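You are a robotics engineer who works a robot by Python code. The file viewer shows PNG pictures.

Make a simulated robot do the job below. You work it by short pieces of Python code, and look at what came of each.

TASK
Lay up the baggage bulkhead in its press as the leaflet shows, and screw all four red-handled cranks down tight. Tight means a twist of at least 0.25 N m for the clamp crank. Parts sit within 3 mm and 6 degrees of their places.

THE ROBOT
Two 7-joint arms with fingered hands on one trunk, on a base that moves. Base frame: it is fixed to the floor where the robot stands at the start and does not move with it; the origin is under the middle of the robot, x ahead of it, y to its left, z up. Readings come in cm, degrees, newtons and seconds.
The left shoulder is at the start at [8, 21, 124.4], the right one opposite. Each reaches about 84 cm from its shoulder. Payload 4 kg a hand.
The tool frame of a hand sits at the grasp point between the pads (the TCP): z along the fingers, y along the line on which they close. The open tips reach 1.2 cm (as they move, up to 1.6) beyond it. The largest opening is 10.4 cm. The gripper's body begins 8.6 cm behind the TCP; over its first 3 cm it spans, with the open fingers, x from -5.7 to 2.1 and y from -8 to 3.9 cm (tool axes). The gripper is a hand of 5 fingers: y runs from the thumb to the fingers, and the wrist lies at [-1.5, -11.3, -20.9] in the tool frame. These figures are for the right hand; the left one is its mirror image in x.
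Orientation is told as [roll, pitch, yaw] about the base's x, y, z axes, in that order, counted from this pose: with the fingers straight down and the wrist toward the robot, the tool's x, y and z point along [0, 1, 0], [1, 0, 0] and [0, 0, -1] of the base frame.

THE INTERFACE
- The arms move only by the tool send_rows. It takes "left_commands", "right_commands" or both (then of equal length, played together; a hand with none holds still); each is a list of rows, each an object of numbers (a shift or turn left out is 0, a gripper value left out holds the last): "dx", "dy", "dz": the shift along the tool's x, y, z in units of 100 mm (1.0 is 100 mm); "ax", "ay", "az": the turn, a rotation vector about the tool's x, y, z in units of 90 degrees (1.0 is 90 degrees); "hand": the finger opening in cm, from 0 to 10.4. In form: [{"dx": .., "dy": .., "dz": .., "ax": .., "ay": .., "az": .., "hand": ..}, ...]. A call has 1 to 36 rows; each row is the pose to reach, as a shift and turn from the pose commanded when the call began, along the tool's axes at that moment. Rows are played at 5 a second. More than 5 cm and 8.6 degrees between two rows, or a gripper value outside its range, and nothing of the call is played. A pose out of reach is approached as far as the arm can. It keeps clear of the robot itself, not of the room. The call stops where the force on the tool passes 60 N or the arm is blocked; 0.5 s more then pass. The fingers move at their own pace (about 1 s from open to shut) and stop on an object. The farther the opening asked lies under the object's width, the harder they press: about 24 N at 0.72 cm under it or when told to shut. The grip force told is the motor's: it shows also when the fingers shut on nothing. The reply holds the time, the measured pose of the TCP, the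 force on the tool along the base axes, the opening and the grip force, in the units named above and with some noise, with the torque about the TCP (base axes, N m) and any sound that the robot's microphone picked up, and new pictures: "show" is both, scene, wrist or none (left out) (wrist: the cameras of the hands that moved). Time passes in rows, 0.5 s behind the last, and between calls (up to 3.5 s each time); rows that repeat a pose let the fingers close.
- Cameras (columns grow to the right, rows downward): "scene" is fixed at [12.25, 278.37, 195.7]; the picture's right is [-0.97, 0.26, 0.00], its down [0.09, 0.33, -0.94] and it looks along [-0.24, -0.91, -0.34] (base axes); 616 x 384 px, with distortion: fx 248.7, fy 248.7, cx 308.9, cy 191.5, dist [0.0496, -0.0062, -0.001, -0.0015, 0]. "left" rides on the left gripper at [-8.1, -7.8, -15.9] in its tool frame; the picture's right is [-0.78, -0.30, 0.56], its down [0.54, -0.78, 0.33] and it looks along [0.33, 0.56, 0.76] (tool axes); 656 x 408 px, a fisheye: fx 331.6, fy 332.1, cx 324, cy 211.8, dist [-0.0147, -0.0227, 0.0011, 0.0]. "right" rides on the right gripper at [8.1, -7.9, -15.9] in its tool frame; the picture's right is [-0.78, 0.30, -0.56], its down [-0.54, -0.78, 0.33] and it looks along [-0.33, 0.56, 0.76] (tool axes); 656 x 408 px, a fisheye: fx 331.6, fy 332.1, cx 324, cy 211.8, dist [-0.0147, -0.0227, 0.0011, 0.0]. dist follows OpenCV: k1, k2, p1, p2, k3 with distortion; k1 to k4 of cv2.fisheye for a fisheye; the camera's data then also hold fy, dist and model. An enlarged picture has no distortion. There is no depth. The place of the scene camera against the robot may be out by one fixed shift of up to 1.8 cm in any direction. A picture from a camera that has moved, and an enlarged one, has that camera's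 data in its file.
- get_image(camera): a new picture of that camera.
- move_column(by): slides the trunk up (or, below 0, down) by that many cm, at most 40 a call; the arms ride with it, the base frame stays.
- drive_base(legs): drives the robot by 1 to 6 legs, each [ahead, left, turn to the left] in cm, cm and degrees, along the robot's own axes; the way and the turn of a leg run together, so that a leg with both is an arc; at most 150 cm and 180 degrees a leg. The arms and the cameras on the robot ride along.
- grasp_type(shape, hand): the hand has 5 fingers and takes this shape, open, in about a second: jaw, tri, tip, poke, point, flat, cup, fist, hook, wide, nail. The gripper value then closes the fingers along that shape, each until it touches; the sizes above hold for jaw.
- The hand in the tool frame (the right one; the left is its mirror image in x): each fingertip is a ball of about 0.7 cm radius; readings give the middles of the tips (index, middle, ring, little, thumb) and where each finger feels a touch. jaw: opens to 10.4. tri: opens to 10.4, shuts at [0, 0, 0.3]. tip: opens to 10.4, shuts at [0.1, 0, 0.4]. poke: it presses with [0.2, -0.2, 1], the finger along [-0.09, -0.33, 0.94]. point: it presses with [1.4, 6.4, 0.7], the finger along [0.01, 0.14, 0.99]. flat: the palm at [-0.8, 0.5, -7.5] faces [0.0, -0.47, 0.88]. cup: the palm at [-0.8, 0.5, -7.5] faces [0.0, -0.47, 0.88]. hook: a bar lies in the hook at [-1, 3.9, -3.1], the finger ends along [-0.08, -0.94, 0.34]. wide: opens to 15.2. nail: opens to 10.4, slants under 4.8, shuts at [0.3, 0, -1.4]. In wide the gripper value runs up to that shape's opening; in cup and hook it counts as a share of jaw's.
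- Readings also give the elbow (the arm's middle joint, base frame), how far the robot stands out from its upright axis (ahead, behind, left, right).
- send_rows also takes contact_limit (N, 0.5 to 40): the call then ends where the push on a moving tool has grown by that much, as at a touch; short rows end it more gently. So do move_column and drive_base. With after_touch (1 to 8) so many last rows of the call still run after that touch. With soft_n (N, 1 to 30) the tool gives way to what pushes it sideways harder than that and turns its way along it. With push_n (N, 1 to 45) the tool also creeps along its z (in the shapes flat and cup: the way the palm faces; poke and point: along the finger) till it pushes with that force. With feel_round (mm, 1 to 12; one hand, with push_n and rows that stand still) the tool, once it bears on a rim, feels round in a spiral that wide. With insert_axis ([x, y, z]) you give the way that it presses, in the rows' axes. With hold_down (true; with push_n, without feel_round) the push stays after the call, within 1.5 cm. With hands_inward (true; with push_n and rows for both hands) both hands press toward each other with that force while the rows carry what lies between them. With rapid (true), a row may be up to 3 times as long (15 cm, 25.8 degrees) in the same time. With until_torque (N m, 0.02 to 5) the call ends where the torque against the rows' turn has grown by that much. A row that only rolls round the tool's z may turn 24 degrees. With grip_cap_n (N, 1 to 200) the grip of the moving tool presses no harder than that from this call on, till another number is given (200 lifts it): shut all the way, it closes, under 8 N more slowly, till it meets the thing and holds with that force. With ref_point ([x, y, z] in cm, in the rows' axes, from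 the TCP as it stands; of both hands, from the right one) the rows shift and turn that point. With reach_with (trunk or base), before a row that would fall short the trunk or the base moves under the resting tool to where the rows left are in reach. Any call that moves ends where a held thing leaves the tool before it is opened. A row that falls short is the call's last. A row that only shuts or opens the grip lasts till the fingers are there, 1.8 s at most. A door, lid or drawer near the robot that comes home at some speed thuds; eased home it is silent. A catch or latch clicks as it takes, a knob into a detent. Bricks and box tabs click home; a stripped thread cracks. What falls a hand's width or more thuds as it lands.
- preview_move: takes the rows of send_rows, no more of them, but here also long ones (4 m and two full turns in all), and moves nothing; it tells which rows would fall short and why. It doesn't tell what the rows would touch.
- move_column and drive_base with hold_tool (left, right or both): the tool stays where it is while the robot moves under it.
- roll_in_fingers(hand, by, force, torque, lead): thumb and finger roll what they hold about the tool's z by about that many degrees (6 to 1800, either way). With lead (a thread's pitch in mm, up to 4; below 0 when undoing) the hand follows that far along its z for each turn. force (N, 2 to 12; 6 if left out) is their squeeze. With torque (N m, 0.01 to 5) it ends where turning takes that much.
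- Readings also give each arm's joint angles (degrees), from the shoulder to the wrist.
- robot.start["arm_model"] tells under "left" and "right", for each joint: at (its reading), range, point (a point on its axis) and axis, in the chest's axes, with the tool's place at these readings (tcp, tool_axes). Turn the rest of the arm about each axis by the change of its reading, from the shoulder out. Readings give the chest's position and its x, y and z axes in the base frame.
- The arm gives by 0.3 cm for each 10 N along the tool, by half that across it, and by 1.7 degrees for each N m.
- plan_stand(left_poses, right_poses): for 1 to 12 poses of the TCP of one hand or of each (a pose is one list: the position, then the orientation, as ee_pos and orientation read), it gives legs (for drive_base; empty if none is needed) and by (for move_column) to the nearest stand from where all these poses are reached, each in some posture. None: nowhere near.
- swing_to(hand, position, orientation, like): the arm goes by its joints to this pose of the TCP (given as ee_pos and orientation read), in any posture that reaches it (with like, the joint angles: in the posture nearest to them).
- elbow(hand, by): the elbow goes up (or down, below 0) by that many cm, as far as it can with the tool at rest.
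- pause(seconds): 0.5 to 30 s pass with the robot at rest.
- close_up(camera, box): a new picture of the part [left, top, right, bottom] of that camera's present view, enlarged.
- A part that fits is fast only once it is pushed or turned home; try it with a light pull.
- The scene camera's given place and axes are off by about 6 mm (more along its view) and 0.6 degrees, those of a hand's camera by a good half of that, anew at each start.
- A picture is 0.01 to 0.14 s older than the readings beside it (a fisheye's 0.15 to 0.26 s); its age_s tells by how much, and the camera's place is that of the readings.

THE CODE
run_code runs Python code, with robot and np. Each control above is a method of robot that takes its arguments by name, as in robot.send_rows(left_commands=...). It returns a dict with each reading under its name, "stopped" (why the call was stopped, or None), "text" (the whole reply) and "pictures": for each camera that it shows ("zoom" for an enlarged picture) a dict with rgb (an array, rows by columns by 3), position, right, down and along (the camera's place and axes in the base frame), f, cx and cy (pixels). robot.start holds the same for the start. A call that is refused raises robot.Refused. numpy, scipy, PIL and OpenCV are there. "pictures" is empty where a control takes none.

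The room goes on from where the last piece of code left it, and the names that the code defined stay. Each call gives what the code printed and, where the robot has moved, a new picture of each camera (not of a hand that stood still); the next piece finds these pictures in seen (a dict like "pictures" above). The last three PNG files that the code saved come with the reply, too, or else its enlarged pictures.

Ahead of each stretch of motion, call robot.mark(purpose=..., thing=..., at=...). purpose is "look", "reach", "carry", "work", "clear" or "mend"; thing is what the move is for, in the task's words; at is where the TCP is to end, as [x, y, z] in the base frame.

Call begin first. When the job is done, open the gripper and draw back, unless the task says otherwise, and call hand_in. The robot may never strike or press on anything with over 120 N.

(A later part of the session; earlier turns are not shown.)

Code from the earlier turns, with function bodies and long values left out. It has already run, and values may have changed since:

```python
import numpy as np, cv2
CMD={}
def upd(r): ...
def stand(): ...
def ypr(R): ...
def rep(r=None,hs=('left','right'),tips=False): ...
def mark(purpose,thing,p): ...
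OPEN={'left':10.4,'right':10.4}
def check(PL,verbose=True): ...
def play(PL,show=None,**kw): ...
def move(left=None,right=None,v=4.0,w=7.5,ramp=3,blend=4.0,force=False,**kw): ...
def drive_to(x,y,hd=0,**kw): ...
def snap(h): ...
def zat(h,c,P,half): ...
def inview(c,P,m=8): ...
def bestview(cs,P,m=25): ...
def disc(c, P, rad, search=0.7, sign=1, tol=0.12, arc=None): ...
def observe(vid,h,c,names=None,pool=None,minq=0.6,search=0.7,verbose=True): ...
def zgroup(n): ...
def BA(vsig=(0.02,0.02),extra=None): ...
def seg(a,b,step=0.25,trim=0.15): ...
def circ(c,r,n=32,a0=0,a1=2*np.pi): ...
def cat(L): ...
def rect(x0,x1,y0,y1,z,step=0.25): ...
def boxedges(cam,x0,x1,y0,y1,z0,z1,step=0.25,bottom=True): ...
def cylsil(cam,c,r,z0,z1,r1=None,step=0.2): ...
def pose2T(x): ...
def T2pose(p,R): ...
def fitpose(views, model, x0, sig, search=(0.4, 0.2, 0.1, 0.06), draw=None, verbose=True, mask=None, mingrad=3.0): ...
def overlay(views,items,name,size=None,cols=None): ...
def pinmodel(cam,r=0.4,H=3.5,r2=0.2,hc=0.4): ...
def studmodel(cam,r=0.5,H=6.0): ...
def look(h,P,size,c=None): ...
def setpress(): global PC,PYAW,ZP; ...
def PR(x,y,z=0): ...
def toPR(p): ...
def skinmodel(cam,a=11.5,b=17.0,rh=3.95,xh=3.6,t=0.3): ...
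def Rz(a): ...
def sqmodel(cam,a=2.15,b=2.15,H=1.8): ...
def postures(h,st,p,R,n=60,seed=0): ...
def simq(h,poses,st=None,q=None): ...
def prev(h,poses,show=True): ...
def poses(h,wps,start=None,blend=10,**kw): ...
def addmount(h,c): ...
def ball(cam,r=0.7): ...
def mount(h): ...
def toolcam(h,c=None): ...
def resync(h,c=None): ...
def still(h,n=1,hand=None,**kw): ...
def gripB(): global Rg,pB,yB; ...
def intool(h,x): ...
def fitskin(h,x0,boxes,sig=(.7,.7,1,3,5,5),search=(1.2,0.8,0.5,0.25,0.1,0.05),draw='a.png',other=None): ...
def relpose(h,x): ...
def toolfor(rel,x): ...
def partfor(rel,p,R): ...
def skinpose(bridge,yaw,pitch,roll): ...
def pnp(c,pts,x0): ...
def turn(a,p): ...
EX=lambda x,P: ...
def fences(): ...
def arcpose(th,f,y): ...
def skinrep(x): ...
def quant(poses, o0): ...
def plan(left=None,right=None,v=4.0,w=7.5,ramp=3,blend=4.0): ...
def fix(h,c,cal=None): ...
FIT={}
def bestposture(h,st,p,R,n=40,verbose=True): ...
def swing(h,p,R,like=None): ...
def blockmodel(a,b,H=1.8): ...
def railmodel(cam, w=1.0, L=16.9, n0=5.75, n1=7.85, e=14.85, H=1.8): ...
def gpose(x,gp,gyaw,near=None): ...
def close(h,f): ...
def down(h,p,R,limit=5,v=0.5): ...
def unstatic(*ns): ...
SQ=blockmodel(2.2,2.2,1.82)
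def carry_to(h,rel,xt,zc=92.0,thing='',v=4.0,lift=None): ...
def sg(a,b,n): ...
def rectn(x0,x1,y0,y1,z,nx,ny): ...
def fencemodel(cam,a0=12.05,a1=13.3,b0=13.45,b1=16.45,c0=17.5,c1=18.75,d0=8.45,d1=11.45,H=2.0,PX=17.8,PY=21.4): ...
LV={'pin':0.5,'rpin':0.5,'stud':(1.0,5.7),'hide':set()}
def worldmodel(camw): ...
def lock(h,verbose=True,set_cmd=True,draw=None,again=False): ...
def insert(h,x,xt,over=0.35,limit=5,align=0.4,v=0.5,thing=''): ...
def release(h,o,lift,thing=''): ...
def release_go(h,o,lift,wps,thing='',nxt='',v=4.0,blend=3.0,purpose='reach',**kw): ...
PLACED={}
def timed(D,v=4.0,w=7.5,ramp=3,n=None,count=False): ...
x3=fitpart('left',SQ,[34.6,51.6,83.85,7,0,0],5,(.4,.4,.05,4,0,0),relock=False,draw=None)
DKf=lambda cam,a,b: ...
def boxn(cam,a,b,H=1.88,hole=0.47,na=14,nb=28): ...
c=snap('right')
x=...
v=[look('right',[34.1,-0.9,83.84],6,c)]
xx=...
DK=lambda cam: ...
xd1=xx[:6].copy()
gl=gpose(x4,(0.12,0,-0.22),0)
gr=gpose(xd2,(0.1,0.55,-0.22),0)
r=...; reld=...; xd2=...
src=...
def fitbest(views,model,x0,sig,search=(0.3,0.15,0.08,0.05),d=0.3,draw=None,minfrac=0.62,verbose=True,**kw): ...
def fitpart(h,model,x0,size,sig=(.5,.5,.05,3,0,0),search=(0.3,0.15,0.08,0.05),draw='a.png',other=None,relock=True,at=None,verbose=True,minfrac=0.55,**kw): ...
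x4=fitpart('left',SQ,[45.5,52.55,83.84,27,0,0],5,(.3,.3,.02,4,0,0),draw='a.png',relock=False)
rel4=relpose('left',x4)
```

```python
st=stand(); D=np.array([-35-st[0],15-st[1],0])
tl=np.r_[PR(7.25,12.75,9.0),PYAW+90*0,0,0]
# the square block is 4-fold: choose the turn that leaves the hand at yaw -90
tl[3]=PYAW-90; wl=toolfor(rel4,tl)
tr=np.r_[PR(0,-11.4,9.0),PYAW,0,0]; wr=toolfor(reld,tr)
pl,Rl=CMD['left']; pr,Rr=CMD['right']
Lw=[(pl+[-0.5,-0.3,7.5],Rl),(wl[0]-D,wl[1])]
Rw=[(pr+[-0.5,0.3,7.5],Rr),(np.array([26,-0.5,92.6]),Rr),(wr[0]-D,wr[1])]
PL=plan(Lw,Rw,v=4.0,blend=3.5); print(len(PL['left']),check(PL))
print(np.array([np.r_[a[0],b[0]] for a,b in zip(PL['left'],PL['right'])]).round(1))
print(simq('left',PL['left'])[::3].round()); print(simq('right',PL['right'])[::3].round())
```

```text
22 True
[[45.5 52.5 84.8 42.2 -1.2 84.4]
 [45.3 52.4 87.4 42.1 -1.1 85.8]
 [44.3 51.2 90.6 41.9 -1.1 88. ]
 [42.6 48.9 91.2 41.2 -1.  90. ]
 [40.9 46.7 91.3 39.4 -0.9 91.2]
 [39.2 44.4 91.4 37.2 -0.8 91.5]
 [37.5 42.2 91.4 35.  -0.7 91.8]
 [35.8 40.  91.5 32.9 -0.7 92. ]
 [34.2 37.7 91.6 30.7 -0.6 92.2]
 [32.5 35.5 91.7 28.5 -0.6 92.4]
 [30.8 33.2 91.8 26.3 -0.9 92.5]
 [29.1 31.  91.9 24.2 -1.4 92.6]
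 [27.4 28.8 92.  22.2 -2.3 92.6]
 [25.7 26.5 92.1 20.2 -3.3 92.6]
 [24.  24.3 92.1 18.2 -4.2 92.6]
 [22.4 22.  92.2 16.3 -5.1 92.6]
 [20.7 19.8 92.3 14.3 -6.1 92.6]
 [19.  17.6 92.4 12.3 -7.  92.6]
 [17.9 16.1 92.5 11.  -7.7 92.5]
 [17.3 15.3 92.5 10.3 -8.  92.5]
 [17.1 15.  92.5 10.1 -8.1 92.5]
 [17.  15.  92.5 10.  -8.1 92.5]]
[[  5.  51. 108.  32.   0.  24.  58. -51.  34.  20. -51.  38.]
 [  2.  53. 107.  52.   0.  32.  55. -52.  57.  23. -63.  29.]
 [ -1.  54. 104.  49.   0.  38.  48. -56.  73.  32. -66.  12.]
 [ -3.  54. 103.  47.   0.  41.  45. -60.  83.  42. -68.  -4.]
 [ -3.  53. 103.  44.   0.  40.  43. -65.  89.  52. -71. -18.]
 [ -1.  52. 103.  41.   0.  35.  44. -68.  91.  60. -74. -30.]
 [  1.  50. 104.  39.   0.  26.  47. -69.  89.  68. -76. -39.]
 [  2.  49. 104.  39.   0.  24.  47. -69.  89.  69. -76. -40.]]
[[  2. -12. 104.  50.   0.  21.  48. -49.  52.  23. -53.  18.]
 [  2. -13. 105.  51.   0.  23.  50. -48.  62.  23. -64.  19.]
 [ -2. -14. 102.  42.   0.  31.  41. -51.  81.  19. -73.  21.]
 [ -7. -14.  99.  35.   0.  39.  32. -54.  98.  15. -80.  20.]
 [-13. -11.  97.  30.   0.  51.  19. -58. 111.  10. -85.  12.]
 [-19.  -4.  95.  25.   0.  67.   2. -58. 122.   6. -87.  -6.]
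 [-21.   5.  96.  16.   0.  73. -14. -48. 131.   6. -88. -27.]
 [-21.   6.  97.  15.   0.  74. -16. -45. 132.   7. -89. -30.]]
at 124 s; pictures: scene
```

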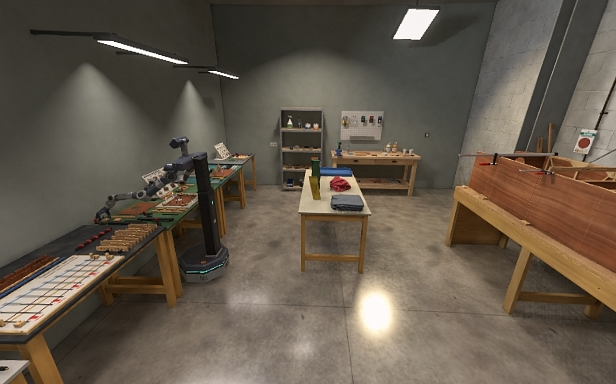

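```python
mark('carry','square block and dark block',wl[0])
r=play(PL); rep(r)
assert not r['stopped']
r=drive_to(-35,15,0)
off=np.array([-0.15,-0.12,0.05])
for h in ('left','right'): CMD[h]=(CMD[h][0]+off,CMD[h][1])
tl[2]=tr[2]=ZP+6.0
wl=toolfor(rel4,tl); wr=toolfor(reld,tr)
r=move(left=[wl],right=[wr],v=2.0,ramp=2)
x4=fitpart('left',SQ,partfor(rel4,*CMD['left']),5,(.3,.3,.2,3,2,2),other='right',draw='a.png'); print(toPR(x4[:3]).round(2),x4[3]-PYAW)
xd2=fitpart('right',DK,partfor(reld,*CMD['right']),6,(.3,.3,.2,3,2,2),other='left',draw='b.png'); print(toPR(xd2[:3]).round(2),xd2[3]-PYAW)
```

```text
> left_touch: [[-0.92, 2.02, 0.3], [0.96, 2.05, 0.44], -, -, [0.17, -2.4, 0.26]]
  > right_touch: [[0.87, 1.43, 0.38], [-0.85, 1.37, 0.43], -, -, [0.01, -1.82, 0.36]]
  > left joints allow a turn about the tool's z of: [140.0, -120.0]
  > right joints allow a turn about the tool's z of: [100.0, -230.0]
t 129.3 stand [-25.12  18.03   0.   125.22]
left p [17.29 15.17 92.64] ypr [-91.6   0.1  -0.1] | meas-cmd [0.25 0.21 0.14] [-0.  0. -0.]
    F [-0.3  0.4 -0.4] T [-0.02 -0.02 -0.01] open 3.63 grip 10.0 tri elbow [  2.  50. 105.] q [ 25.  48. -70.  90.  70. -76. -40.]
right p [10.07 -8.37 92.42] ypr [-0.5  0.1 -0.2] | meas-cmd [ 0.08 -0.23 -0.12] [ 0.3 -0.3  0.4]
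    F [-0.4  0.1 -0.7] T [ 0.03 -0.04  0.  ] open 2.46 grip 9.9 tri elbow [-21.   6.  97.] q [ 73. -16. -44. 132.   8. -88. -31.]
  > left_touch: [[-0.96, 1.99, 0.44], [0.93, 2.0, 0.37], -, -, [0.11, -2.37, 0.25]]
  > right_touch: [[0.91, 1.39, 0.47], [-0.89, 1.35, 0.43], -, -, [-0.01, -1.9, 0.33]]
t 131.1 stand [-34.86  15.06   0.1  125.19]
left p [ 7.39 12.03 92.62] ypr [-91.7   0.2  -0.1] | meas-cmd [0. 0. 0.] [0. 0. 0.]
    F [-0.  -0.5 -1. ] T [ 0.   -0.01  0.01] open 3.6 grip 9.9 tri elbow [ -8.  47. 105.] q [ 25.  48. -70.  89.  70. -76. -40.]
right p [  0.32 -11.49  92.44] ypr [-0.6 -0.   0. ] | meas-cmd [0. 0. 0.] [0. 0. 0.]
    F [ 0.1 -0.1 -0.7] T [ 0.    0.03 -0.03] open 2.46 grip 9.6 tri elbow [-31.   2.  96.] q [ 73. -16. -44. 132.   8. -89. -31.]
  > left_touch: [[-0.89, 2.04, 0.38], [0.93, 1.99, 0.38], -, -, [0.02, -2.41, 0.26]]
  > right_touch: [[0.92, 1.44, 0.43], [-0.95, 1.36, 0.4], -, -, [-0.03, -1.85, 0.31]]
  > left joints allow a turn about the tool's z of: [140.0, -130.0]
  > right joints allow a turn about the tool's z of: [110.0, -230.0]
t 132.3 stand [-34.84  15.06   0.1  125.19]
left p [ 7.39 12.16 89.48] ypr [-91.7   0.3  -0.1] | meas-cmd [ 0.24  0.23 -0.02] [-0.2  0.1 -0.1]
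    F [ 0.3  0.3 -0.1] T [0.   0.02 0.  ] open 3.64 grip 9.9 tri elbow [ -9.  46. 103.] q [ 26.  45. -72.  87.  68. -73. -44.]
right p [  0.18 -10.95  89.54] ypr [-0.6 -0.  -0.5] | meas-cmd [ 0.06  0.21 -0.  ] [-0.  -0.2  0.3]
    F [ 0.1 -0.4  0. ] T [0.01 0.03 0.  ] open 2.46 grip 10.5 tri elbow [-32.   5.  98.] q [ 71. -22. -40. 129.   7. -81. -36.]
fit [7.09, 12.39, 89.84, -89.66, 0.76, -0.13] inliers [(138, 183), (88, 183)]
[ 7.17 12.79  6.08] -89.48944249134424
fit [-0.12, -11.6, 89.78, 0.46, -0.03, -0.88] inliers [(70, 174), (123, 138)]
[  0.04 -11.23   6.03] 0.638817728314904
at 132 s; pictures: scene, right, left, a.png, b.png
```

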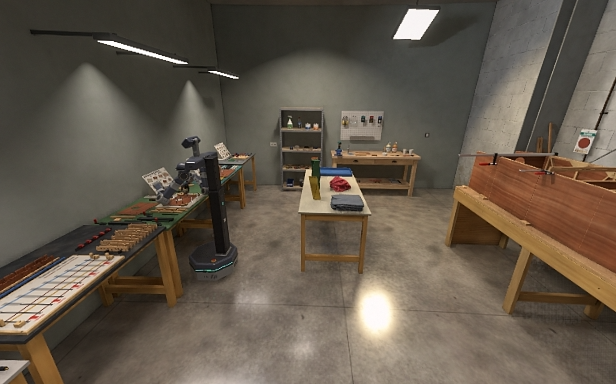

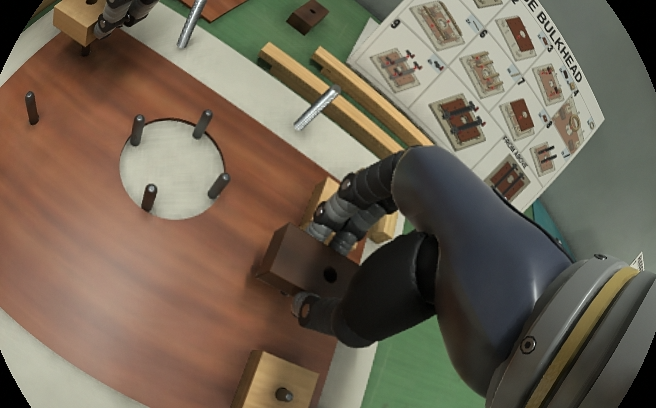

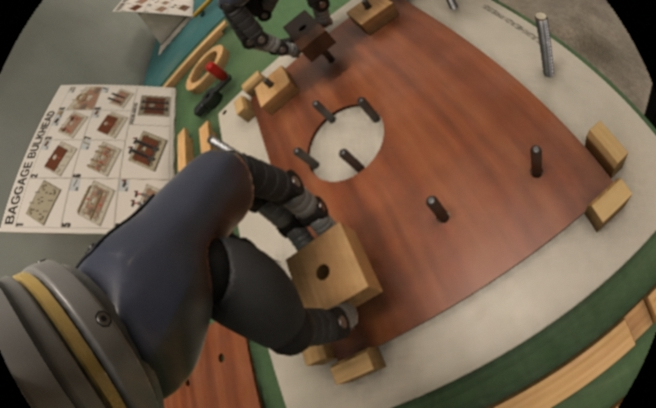

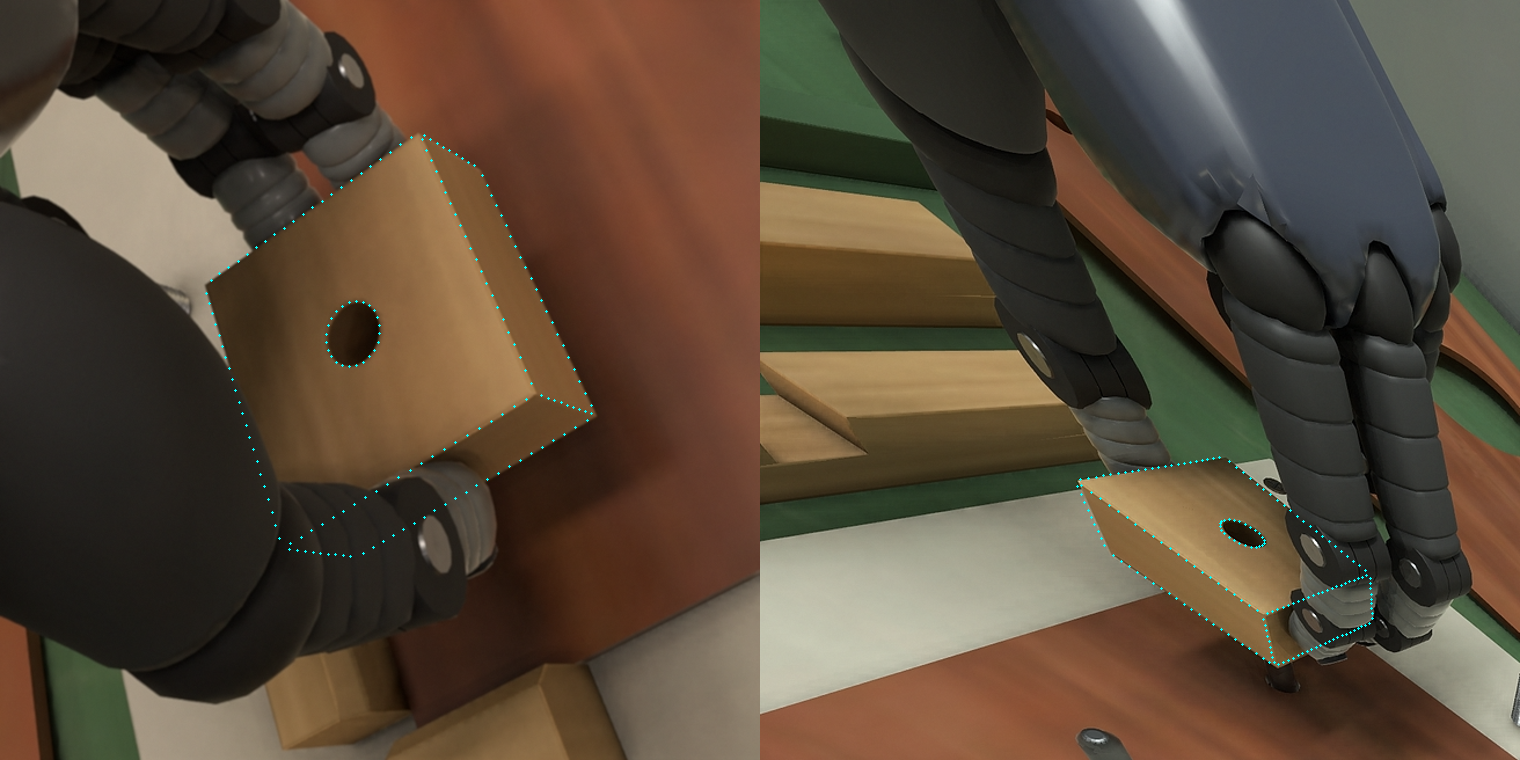

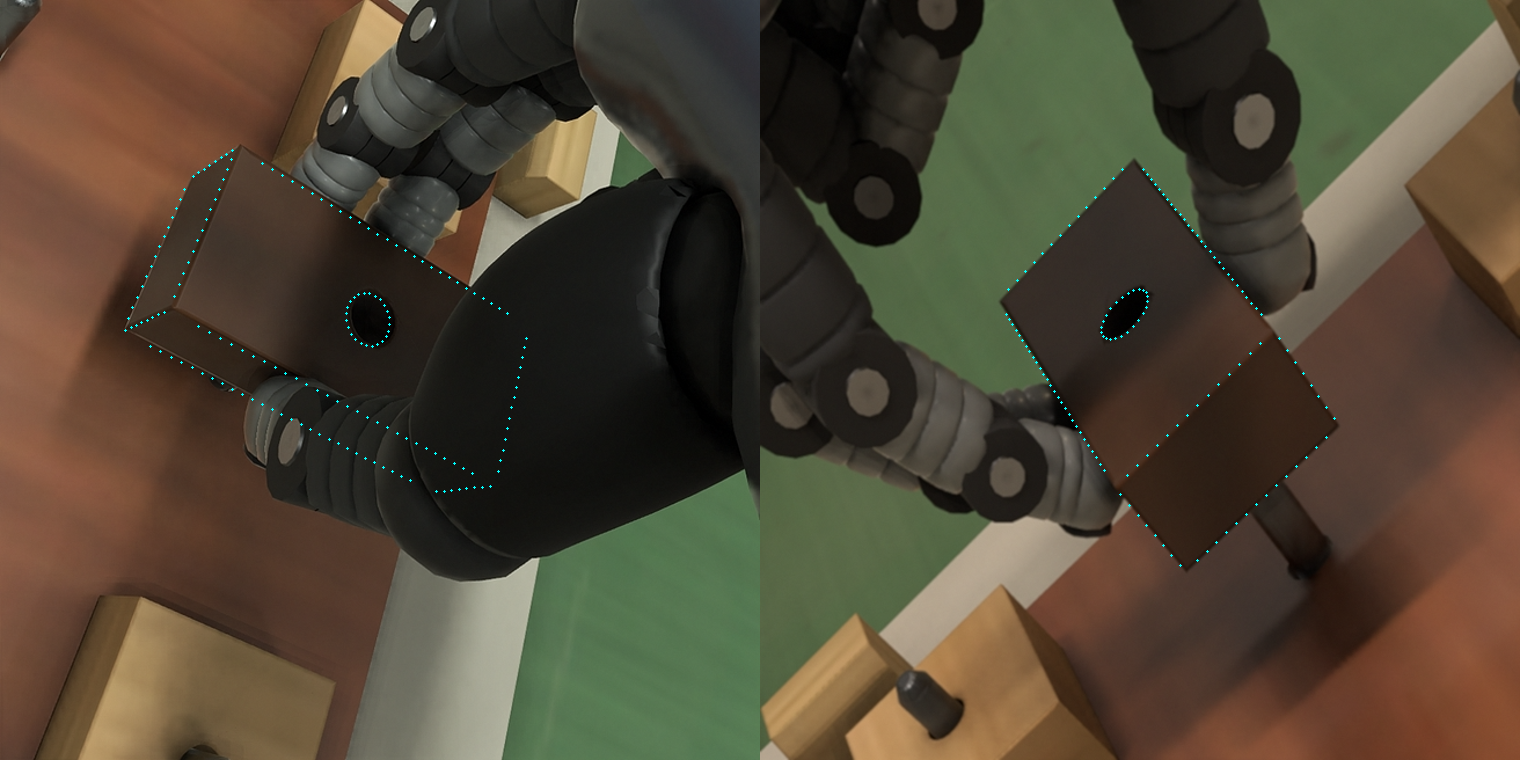

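```python
src='''
def insert2(items,over=0.15,limit=4,align=0.45,v=0.5,thing=''):
    wps={}; rels={}
    for h,(x,xt) in items.items():
        rel=relpose(h,x); rels[h]=rel; xa=np.array(xt,float); xa[2]=x[2]-align; xb=np.array(xt,float); xb[2]-=over
        wps[h]=[toolfor(rel,xa),toolfor(rel,xb)]
    mark('carry',thing,wps[h][-1][0])
    r=move(**wps,v=v,w=1.5,ramp=0,blend=0.15,contact_limit=limit)
    return r,rels
'''
exec(src); open('lib.py','a').write(src)
tl=np.r_[PR(7.25,12.75,2.28),PYAW-90,0,0]; tr=np.r_[PR(0,-11.4,2.28),PYAW,0,0]
r,rels=insert2({'left':(x4,tl),'right':(xd2,tr)},thing='square block and dark block')
LV[(7.25,12.75)]=2.4; LV[(0,-11.4)]=2.4
x4=fitpart('left',SQ,partfor(rels['left'],*CMD['left']),5,(.2,.2,.2,3,2,2),other='right',draw='a.png'); print(toPR(x4[:3]).round(2),x4[3]-PYAW)
xd2=fitpart('right',DK,partfor(rels['right'],*CMD['right']),6,(.2,.2,.2,3,2,2),other='left',draw='b.png'); print(toPR(xd2[:3]).round(2),xd2[3]-PYAW)
```

```text
STOPPED: stopped in row 8 (left hand): the force on the tool changed by as much as was asked; the commanded pose now lies on the row's line, as far along as the tool got
  > left_touch: [[-0.97, 1.96, 0.44], [0.92, 1.88, 0.43], -, -, [0.04, -2.58, 0.26]]
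  > right_touch: [[0.92, 1.38, 0.54], [-0.95, 1.37, 0.4], -, -, [-0.04, -1.74, 0.29]]
  > left joints allow a turn about the tool's z of: [140.0, -140.0]
  > right joints allow a turn about the tool's z of: [110.0, -230.0]
  > stopped in row 8 (left hand): the force on the tool changed by as much as was asked; the commanded pose now lies on the row's line, as far along as the tool got
t 134.7 stand [-34.84  15.06   0.1  125.19]
left p [ 7.36 11.95 85.64] ypr [-92.2   0.7   0. ] | meas-cmd [0. 0. 0.] [0. 0. 0.]
    F [-1.5 -0.2  0.9] T [-0.02 -0.02  0.01] open 3.71 grip 9.6 tri elbow [-10.  46. 102.] q [ 26.  41. -73.  83.  67. -70. -50.]
right p [  0.09 -11.21  85.7 ] ypr [-1.7 -0.2  0.5] | meas-cmd [0. 0. 0.] [0. 0. 0.]
    F [-0.   0.4  0.6] T [ 0.06 -0.    0.01] open 2.45 grip 9.9 tri elbow [-33.   7.  98.] q [ 70. -25. -35. 123.   9. -73. -40.]
fit [7.24, 12.27, 86.1, -91.19, -0.03, 0.87] inliers [(128, 183), (109, 183)]
[ 7.32 12.67  2.35] -91.0119744482696
fit [-0.2, -11.78, 86.04, -0.44, 0.12, -0.23] inliers [(83, 174), (115, 138)]
[ -0.04 -11.41   2.29] -0.2626255438564359
at 135 s; pictures: scene, right, left, a.png, b.png
```

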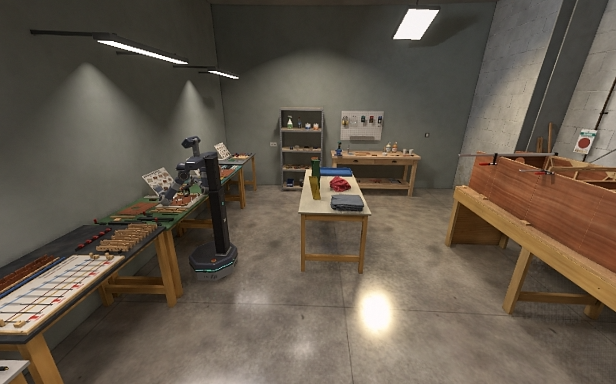

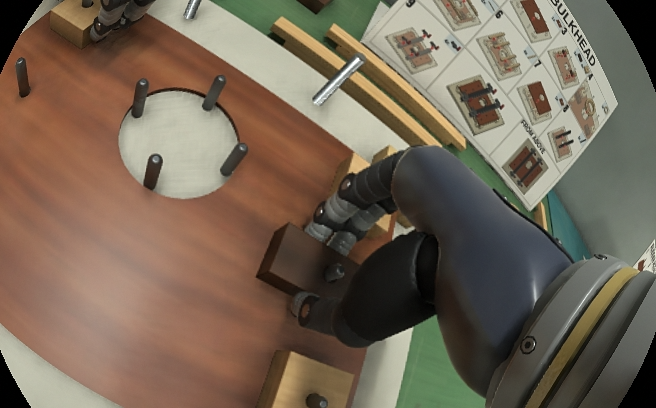

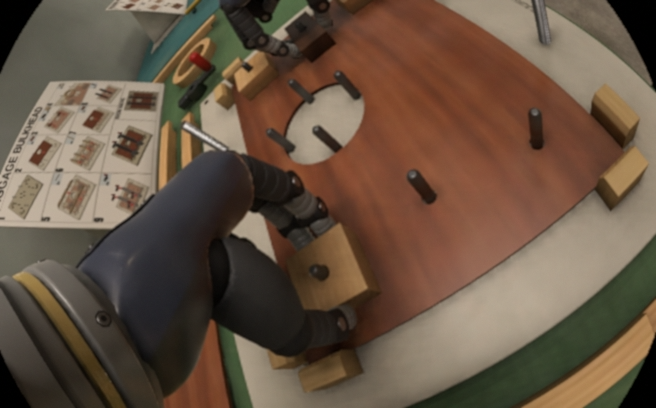

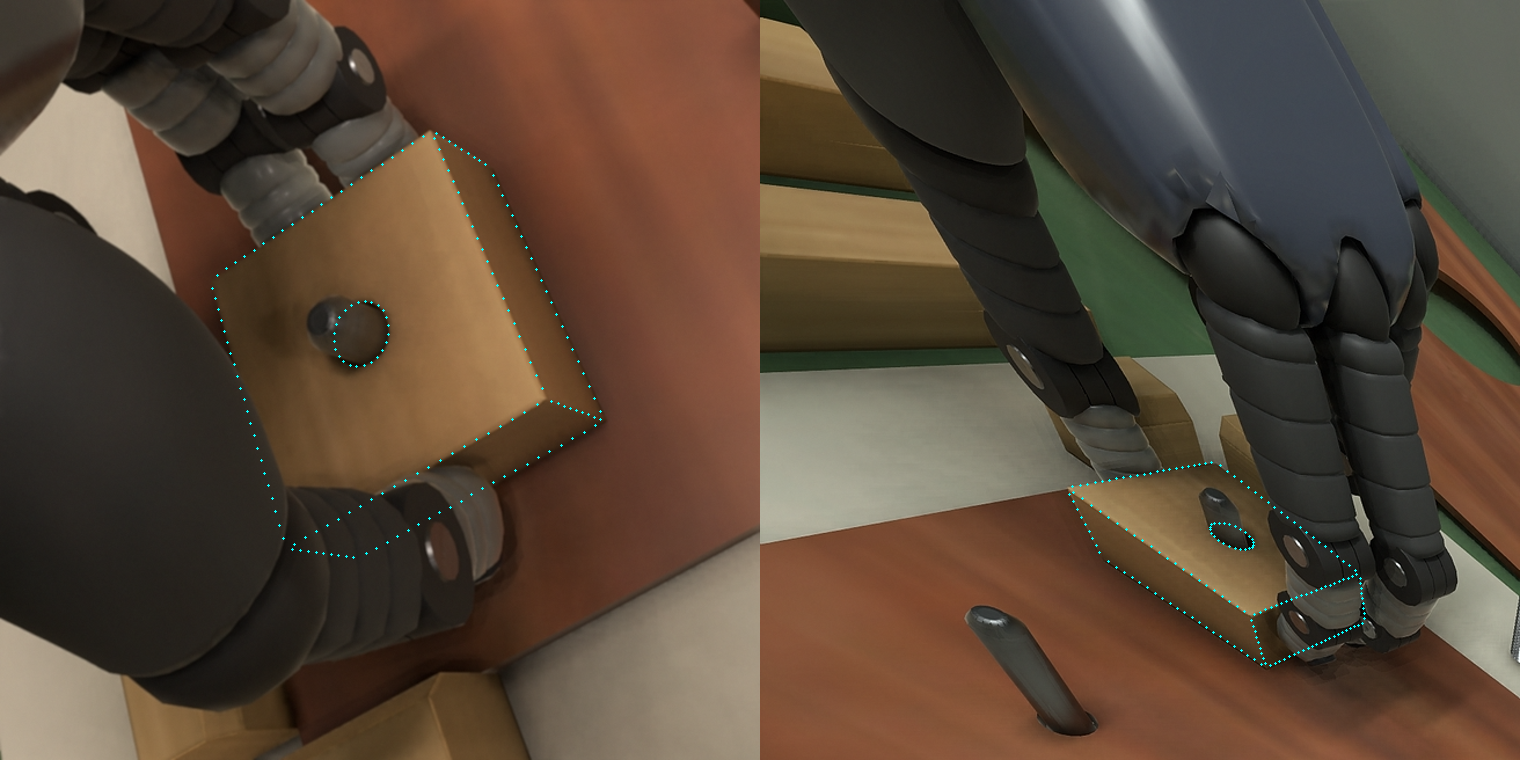

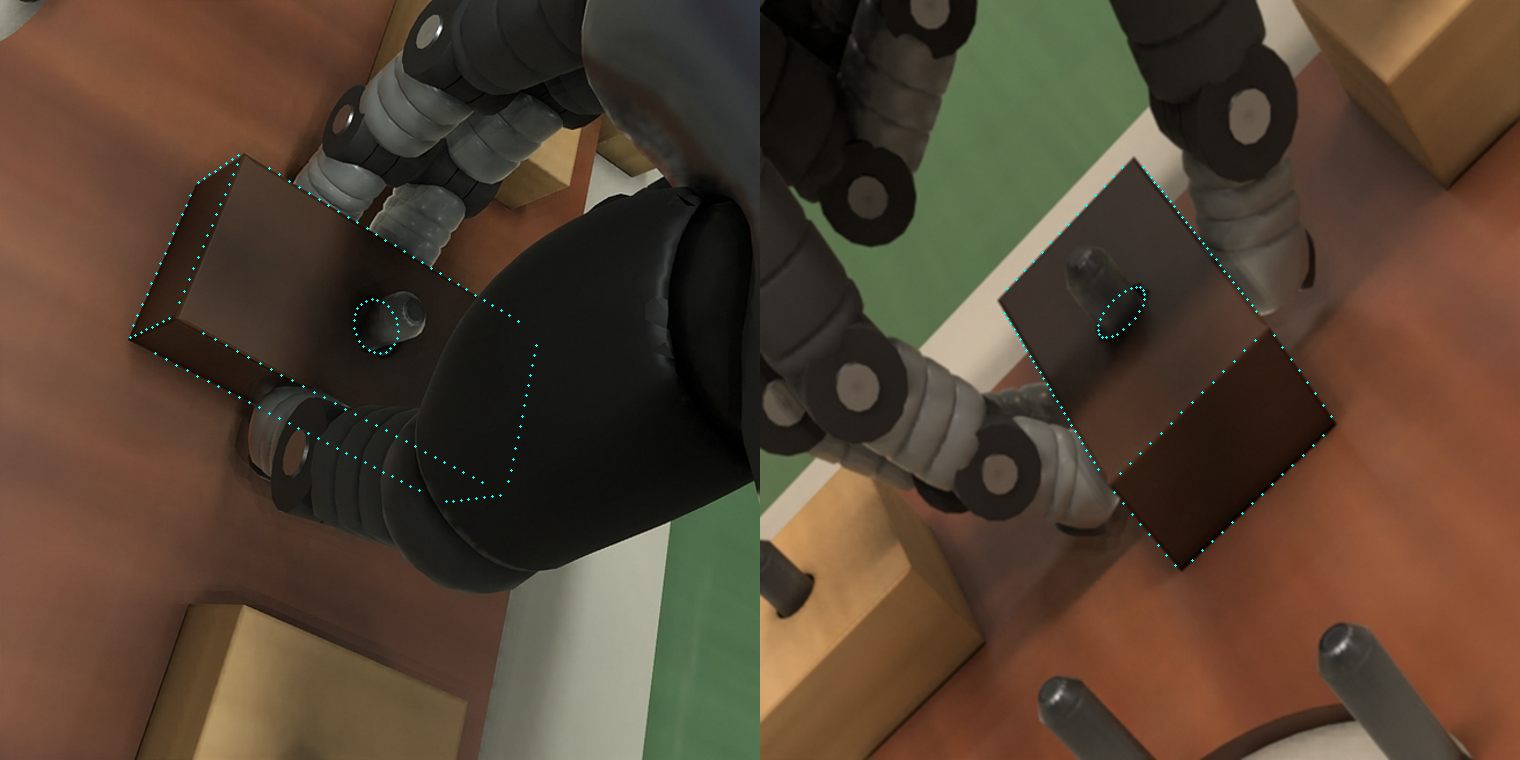

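```python
rl=relpose('left',x4); rr=relpose('right',xd2)
gl=toolfor(rl,np.r_[PR(7.22,12.72,2.30),PYAW-90,0,0]); gr=toolfor(rr,np.r_[PR(0,-11.4,2.29),PYAW,0,0])
mark('clear','square block and dark block',gl[0]+[0,0,3])
up_=lambda g,z,o:(g[0]+[0,0,z],g[1],o)
r=play({'left':[up_(gl,0,0.0),up_(gl,0,3.85),up_(gl,0,4.3),up_(gl,0.1,4.95),up_(gl,0.6,4.95)],'right':[up_(gr,0,0.0),up_(gr,0,2.65),up_(gr,0,3.1),up_(gr,0.1,3.8),up_(gr,0.6,3.8)]})
assert not r['stopped']
PLACED['S4']=np.r_[PR(7.25,12.75,2.30),PYAW,0,0]; PLACED['D2']=np.r_[PR(0,-11.4,2.29),PYAW,0,0]
hl=gpose(x3,(0.2,0,2.1),0); hr=gpose(xd1,(0,-0.2,2.1),-90)
mark('reach','square block and dark block',hl[0])
r=move(left=[up_(gl,6.5,4.95),(hl[0]+[-2,-2.5,6],hl[1],5.4),(hl[0],hl[1],5.4)],right=[up_(gr,7,3.8),(np.array([16,-5,92.5]),hr[1],6.0),(hr[0]+[-3,0,5],hr[1],8.0),(hr[0],hr[1],8.0)],v=4,blend=3)
unstatic('S3','D1')
x3=fitpart('left',SQ,x3,5,(.3,.3,.02,4,0,0),draw='a.png'); print(relpose('left',x3)[0].round(2))
xd1=fitpart('right',DK,xd1,6,(.3,.3,.02,4,0,0),draw='b.png'); print(relpose('right',xd1)[0].round(2))
```

```text
> left joints allow a turn about the tool's z of: [30.0, -60.0]
  > right joints allow a turn about the tool's z of: [60.0, -60.0]
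t 140.6 stand [-34.84  15.06   0.1  125.19]
left p [34.7  52.12 85.66] ypr [ 7.3  0.2 -0.5] | meas-cmd [-0.07  0.47 -0.25] [-0.5 -0.3  0.4]
    F [-0.2  0.7 -0.2] T [-0.02  0.02 -0.01] open 5.39 grip 0.1 tri elbow [ -7.  50. 108.] q [ 33.  58. -49.  37.  39. -47.   2.]
right p [34.5  -0.78 85.72] ypr [-3.4 -0.  -0.2] | meas-cmd [ 0.22  0.13 -0.22] [-0.2  0.   0.1]
    F [-0.3  0.4  0.8] T [ 0.01 -0.04 -0.01] open 8.13 grip 0.1 tri elbow [ -6. -13. 106.] q [ 13.  52. -48.  48.  19. -56.  29.]
fit [34.54, 51.65, 83.89, 6.97, 0.0, 0.0] inliers [(161, 183)]
[0.12 0.32 1.91]
fit [34.09, -0.88, 83.87, 86.41, 0.0, 0.0] inliers [(96, 174)]
[ 0.06 -0.07  1.9 ]
at 141 s; pictures: scene, right, left, a.png, b.png
```

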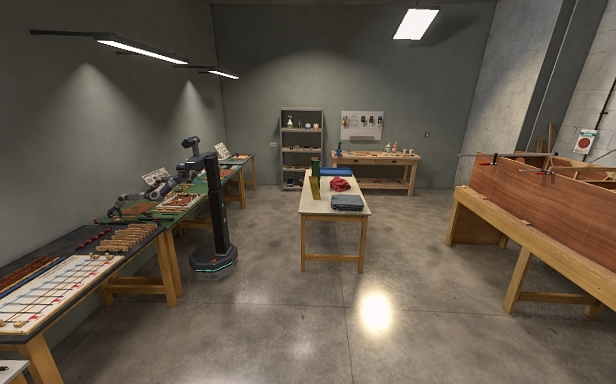

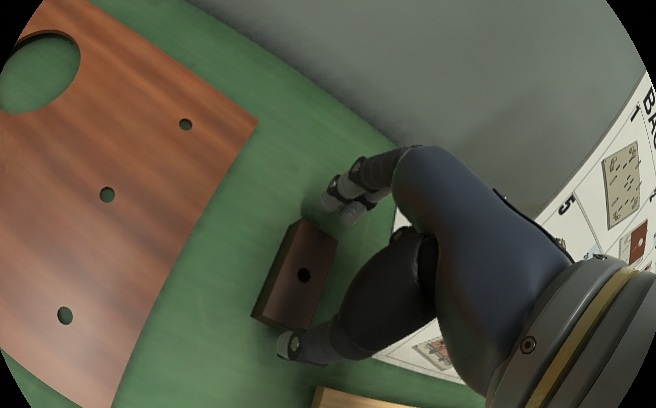

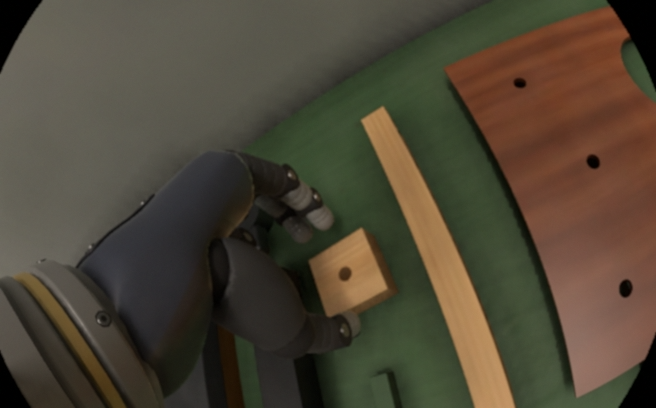

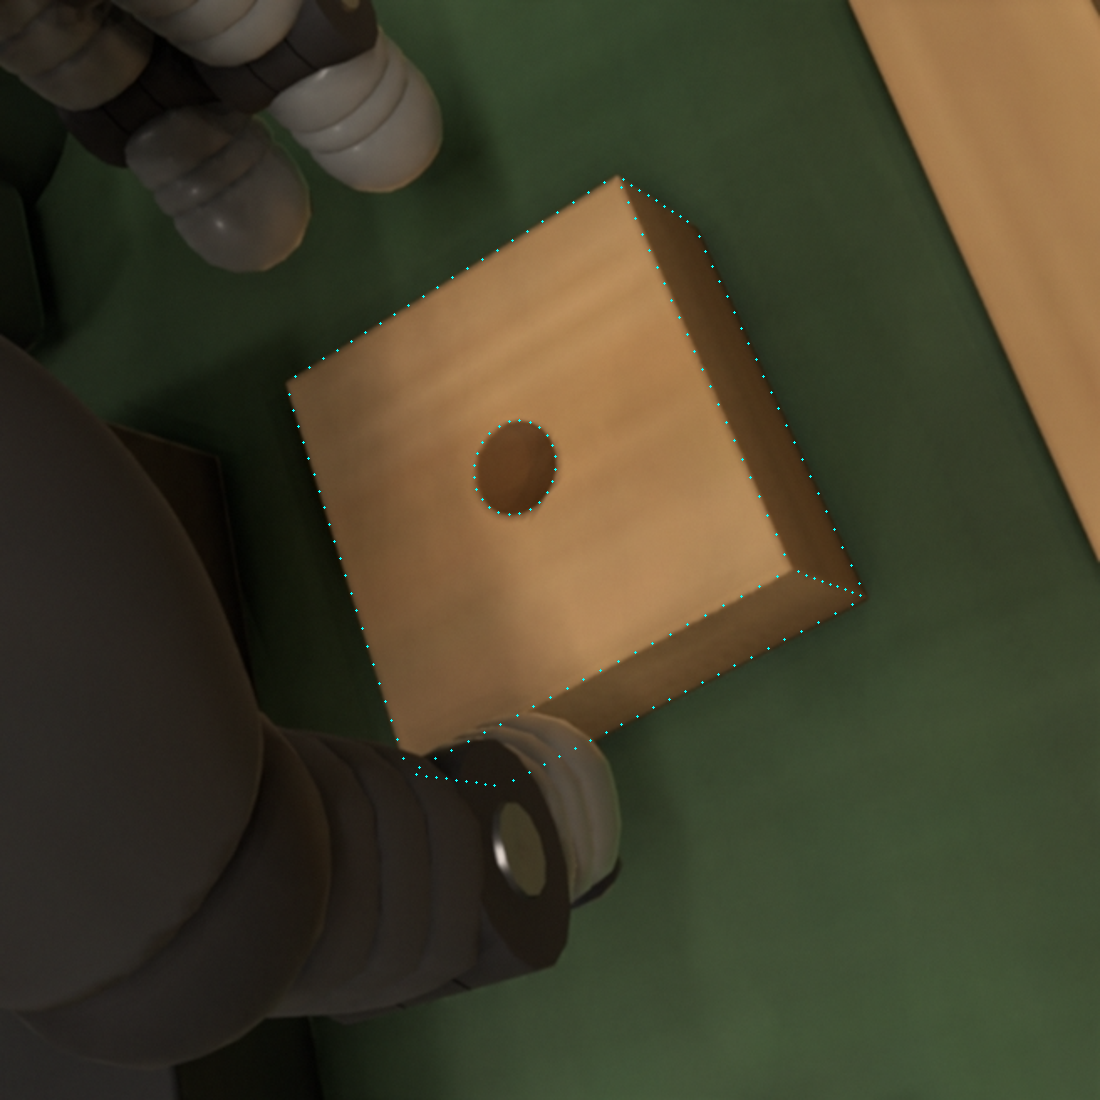

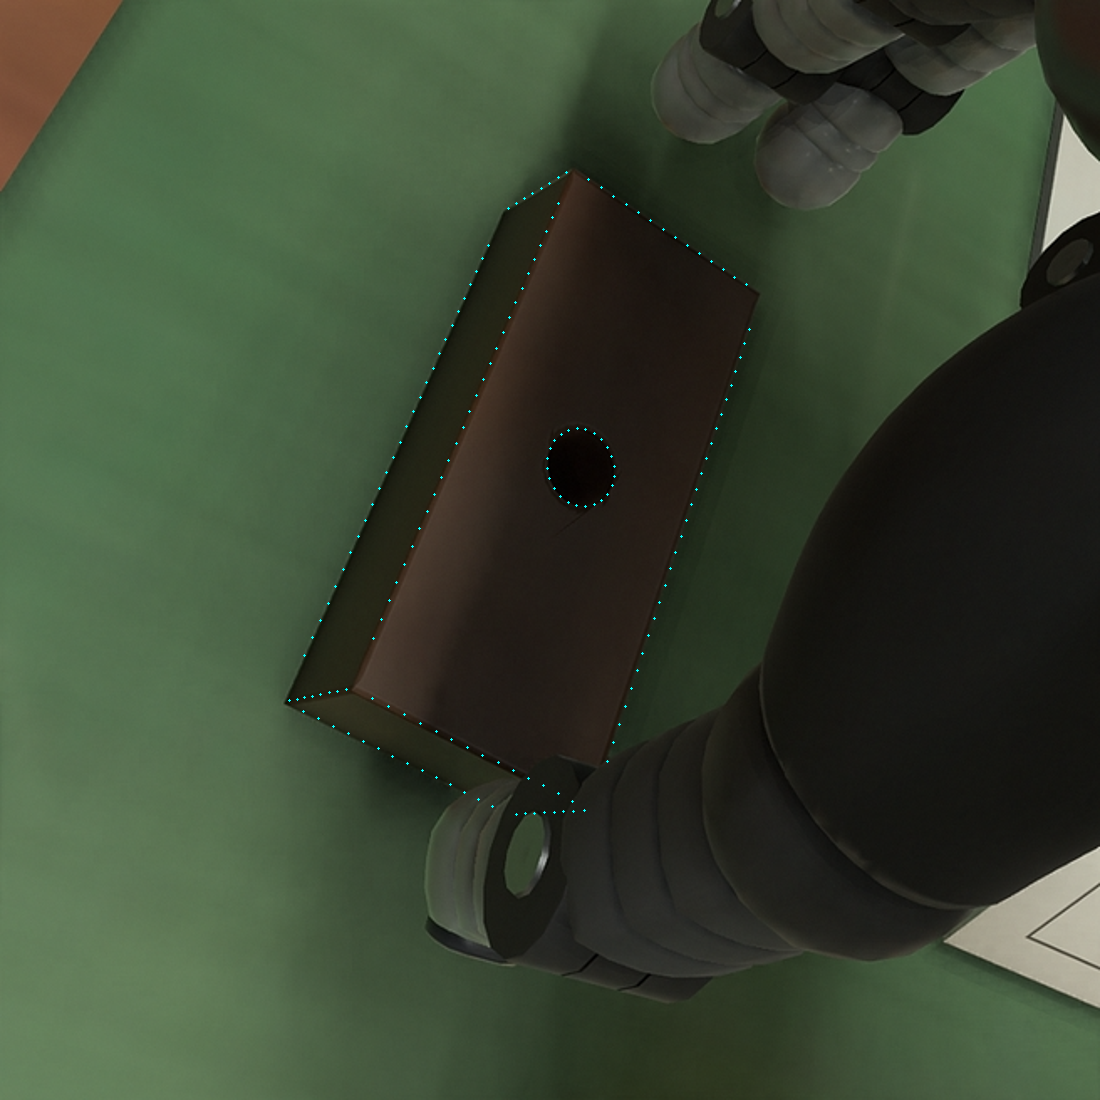

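```python
src='''
def grab(items,f=10,pre=1.5,thing=''):
    mark('reach',thing,list(items.values())[0][0])
    wps={h:[(np.r_[g[0][:2],min(g[0][2]+pre,CMD[h][0][2]-0.3)],g[1]),g] for h,g in items.items()}
    r=move(**wps,v=0.6,w=2,ramp=0,blend=0.3,contact_limit=3)
    if r['stopped']: raise RuntimeError('stopped on the way down')
    r=upd(robot.send_rows(**{h+'_commands':[{'hand':0.0}] for h in items},grip_cap_n=f))
    for h in items: OPEN[h]=0.0
    rep(r,tuple(items),True); return r
def heldfit(h,model,x,size,gy=None,**kw):
    lock(h,verbose=False); x=fitpart(h,model,x,size,kw.pop('sig',(.3,.3,.02,4,0,0)),relock=False,**kw); rel=relpose(h,x); print('   rel',rel[0].round(2),ypr(rel[1])); return x,rel
up_=lambda g,z,o=None:(g[0]+[0,0,z],g[1],o)
'''
exec(src); open('lib.py','a').write(src)
r=grab({'left':gpose(x3,(0.2,-0.25,-0.24),0),'right':gpose(xd1,(0,-0.15,-0.22),-90)},thing='square block and dark block')
x3,rel3=heldfit('left',SQ,x3,5,draw='a.png'); xd1,reld=heldfit('right',DK,xd1,6,draw='b.png')
```

```text
> left joints allow a turn about the tool's z of: [20.0, -60.0]
  > right joints allow a turn about the tool's z of: [50.0, -50.0]
t 142.2 stand [-34.84  15.06   0.1  125.18]
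left p [35.04 51.45 83.29] ypr [6.7 0.2 0.1] | meas-cmd [ 0.27  0.03 -0.36] [ 0.1 -0.2 -0.3]
    F [ 0.2 -0.6 -0.8] T [0.02 0.04 0.04] open 5.39 grip 0.0 tri elbow [ -6.  50. 108.] q [ 30.  57. -49.  32.  39. -43.   0.]
right p [34.54 -0.77 83.61] ypr [-3.7 -0.3  0. ] | meas-cmd [ 0.31  0.12 -0.04] [ 0.   0.3 -0.1]
    F [-0.1 -0.3  0.1] T [ 0.02 -0.03  0.02] open 8.13 grip 0.0 tri elbow [ -5. -13. 106.] q [ 13.  52. -50.  44.  20. -52.  30.]
  > left_mean force: [0.09, 0.35, 0.26]
  > left_touch: [[-0.96, 2.17, 0.37], [0.88, 2.14, 0.29], -, -, [-0.02, -2.4, 0.32]]
  > right_mean force: [-0.06, 0.19, 0.02]
  > right_touch: [[0.84, 3.46, 0.36], [-0.84, 3.35, 0.37], -, -, [0.05, -3.73, 0.33]]
  > left joints allow a turn about the tool's z of: [20.0, -60.0]
  > right joints allow a turn about the tool's z of: [50.0, -50.0]
t 143.3 stand [-34.84  15.06   0.1  125.18]
left p [34.86 51.48 83.48] ypr [6.7 0.2 0.1] | meas-cmd [ 0.09  0.06 -0.17] [ 0.1 -0.2 -0.3]
    F [ 0.2  0.5 -0.2] T [-0.05 -0.03  0.03] open 4.13 grip 9.3 tri elbow [ -7.  49. 108.] q [ 31.  57. -49.  33.  39. -44.   1.]
    tips [[-0.89, 2.64, 0.35], [0.93, 2.71, 0.31], [2.44, -0.71, -5.69], [3.63, -0.88, -6.31], [-0.04, -2.95, 0.24]]
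right p [34.54 -0.77 83.6 ] ypr [-3.7 -0.3  0. ] | meas-cmd [ 0.31  0.12 -0.05] [ 0.   0.3 -0.1]
    F [0.1 0.3 0.4] T [-0.03  0.03 -0.01] open 6.64 grip 10.1 tri elbow [ -5. -13. 106.] q [ 13.  52. -50.  44.  20. -52.  30.]
    tips [[0.81, 4.04, 0.4], [-0.88, 4.02, 0.35], [-2.52, -0.64, -5.57], [-3.56, -0.78, -6.28], [0.08, -4.21, 0.27]]
fit [34.42, 51.61, 83.87, 6.52, 0.0, 0.0] inliers [(123, 183)]
   rel [ 0.32 -0.27 -0.41] [0.27 0.01 0.04]
fit [34.09, -0.88, 83.86, 87.11, 0.0, 0.0] inliers [(98, 174)]
   rel [ 0.04 -0.27 -0.32] [-90.89  -0.28   0.05]
at 143 s; pictures: scene, right, left, a.png, b.png
```

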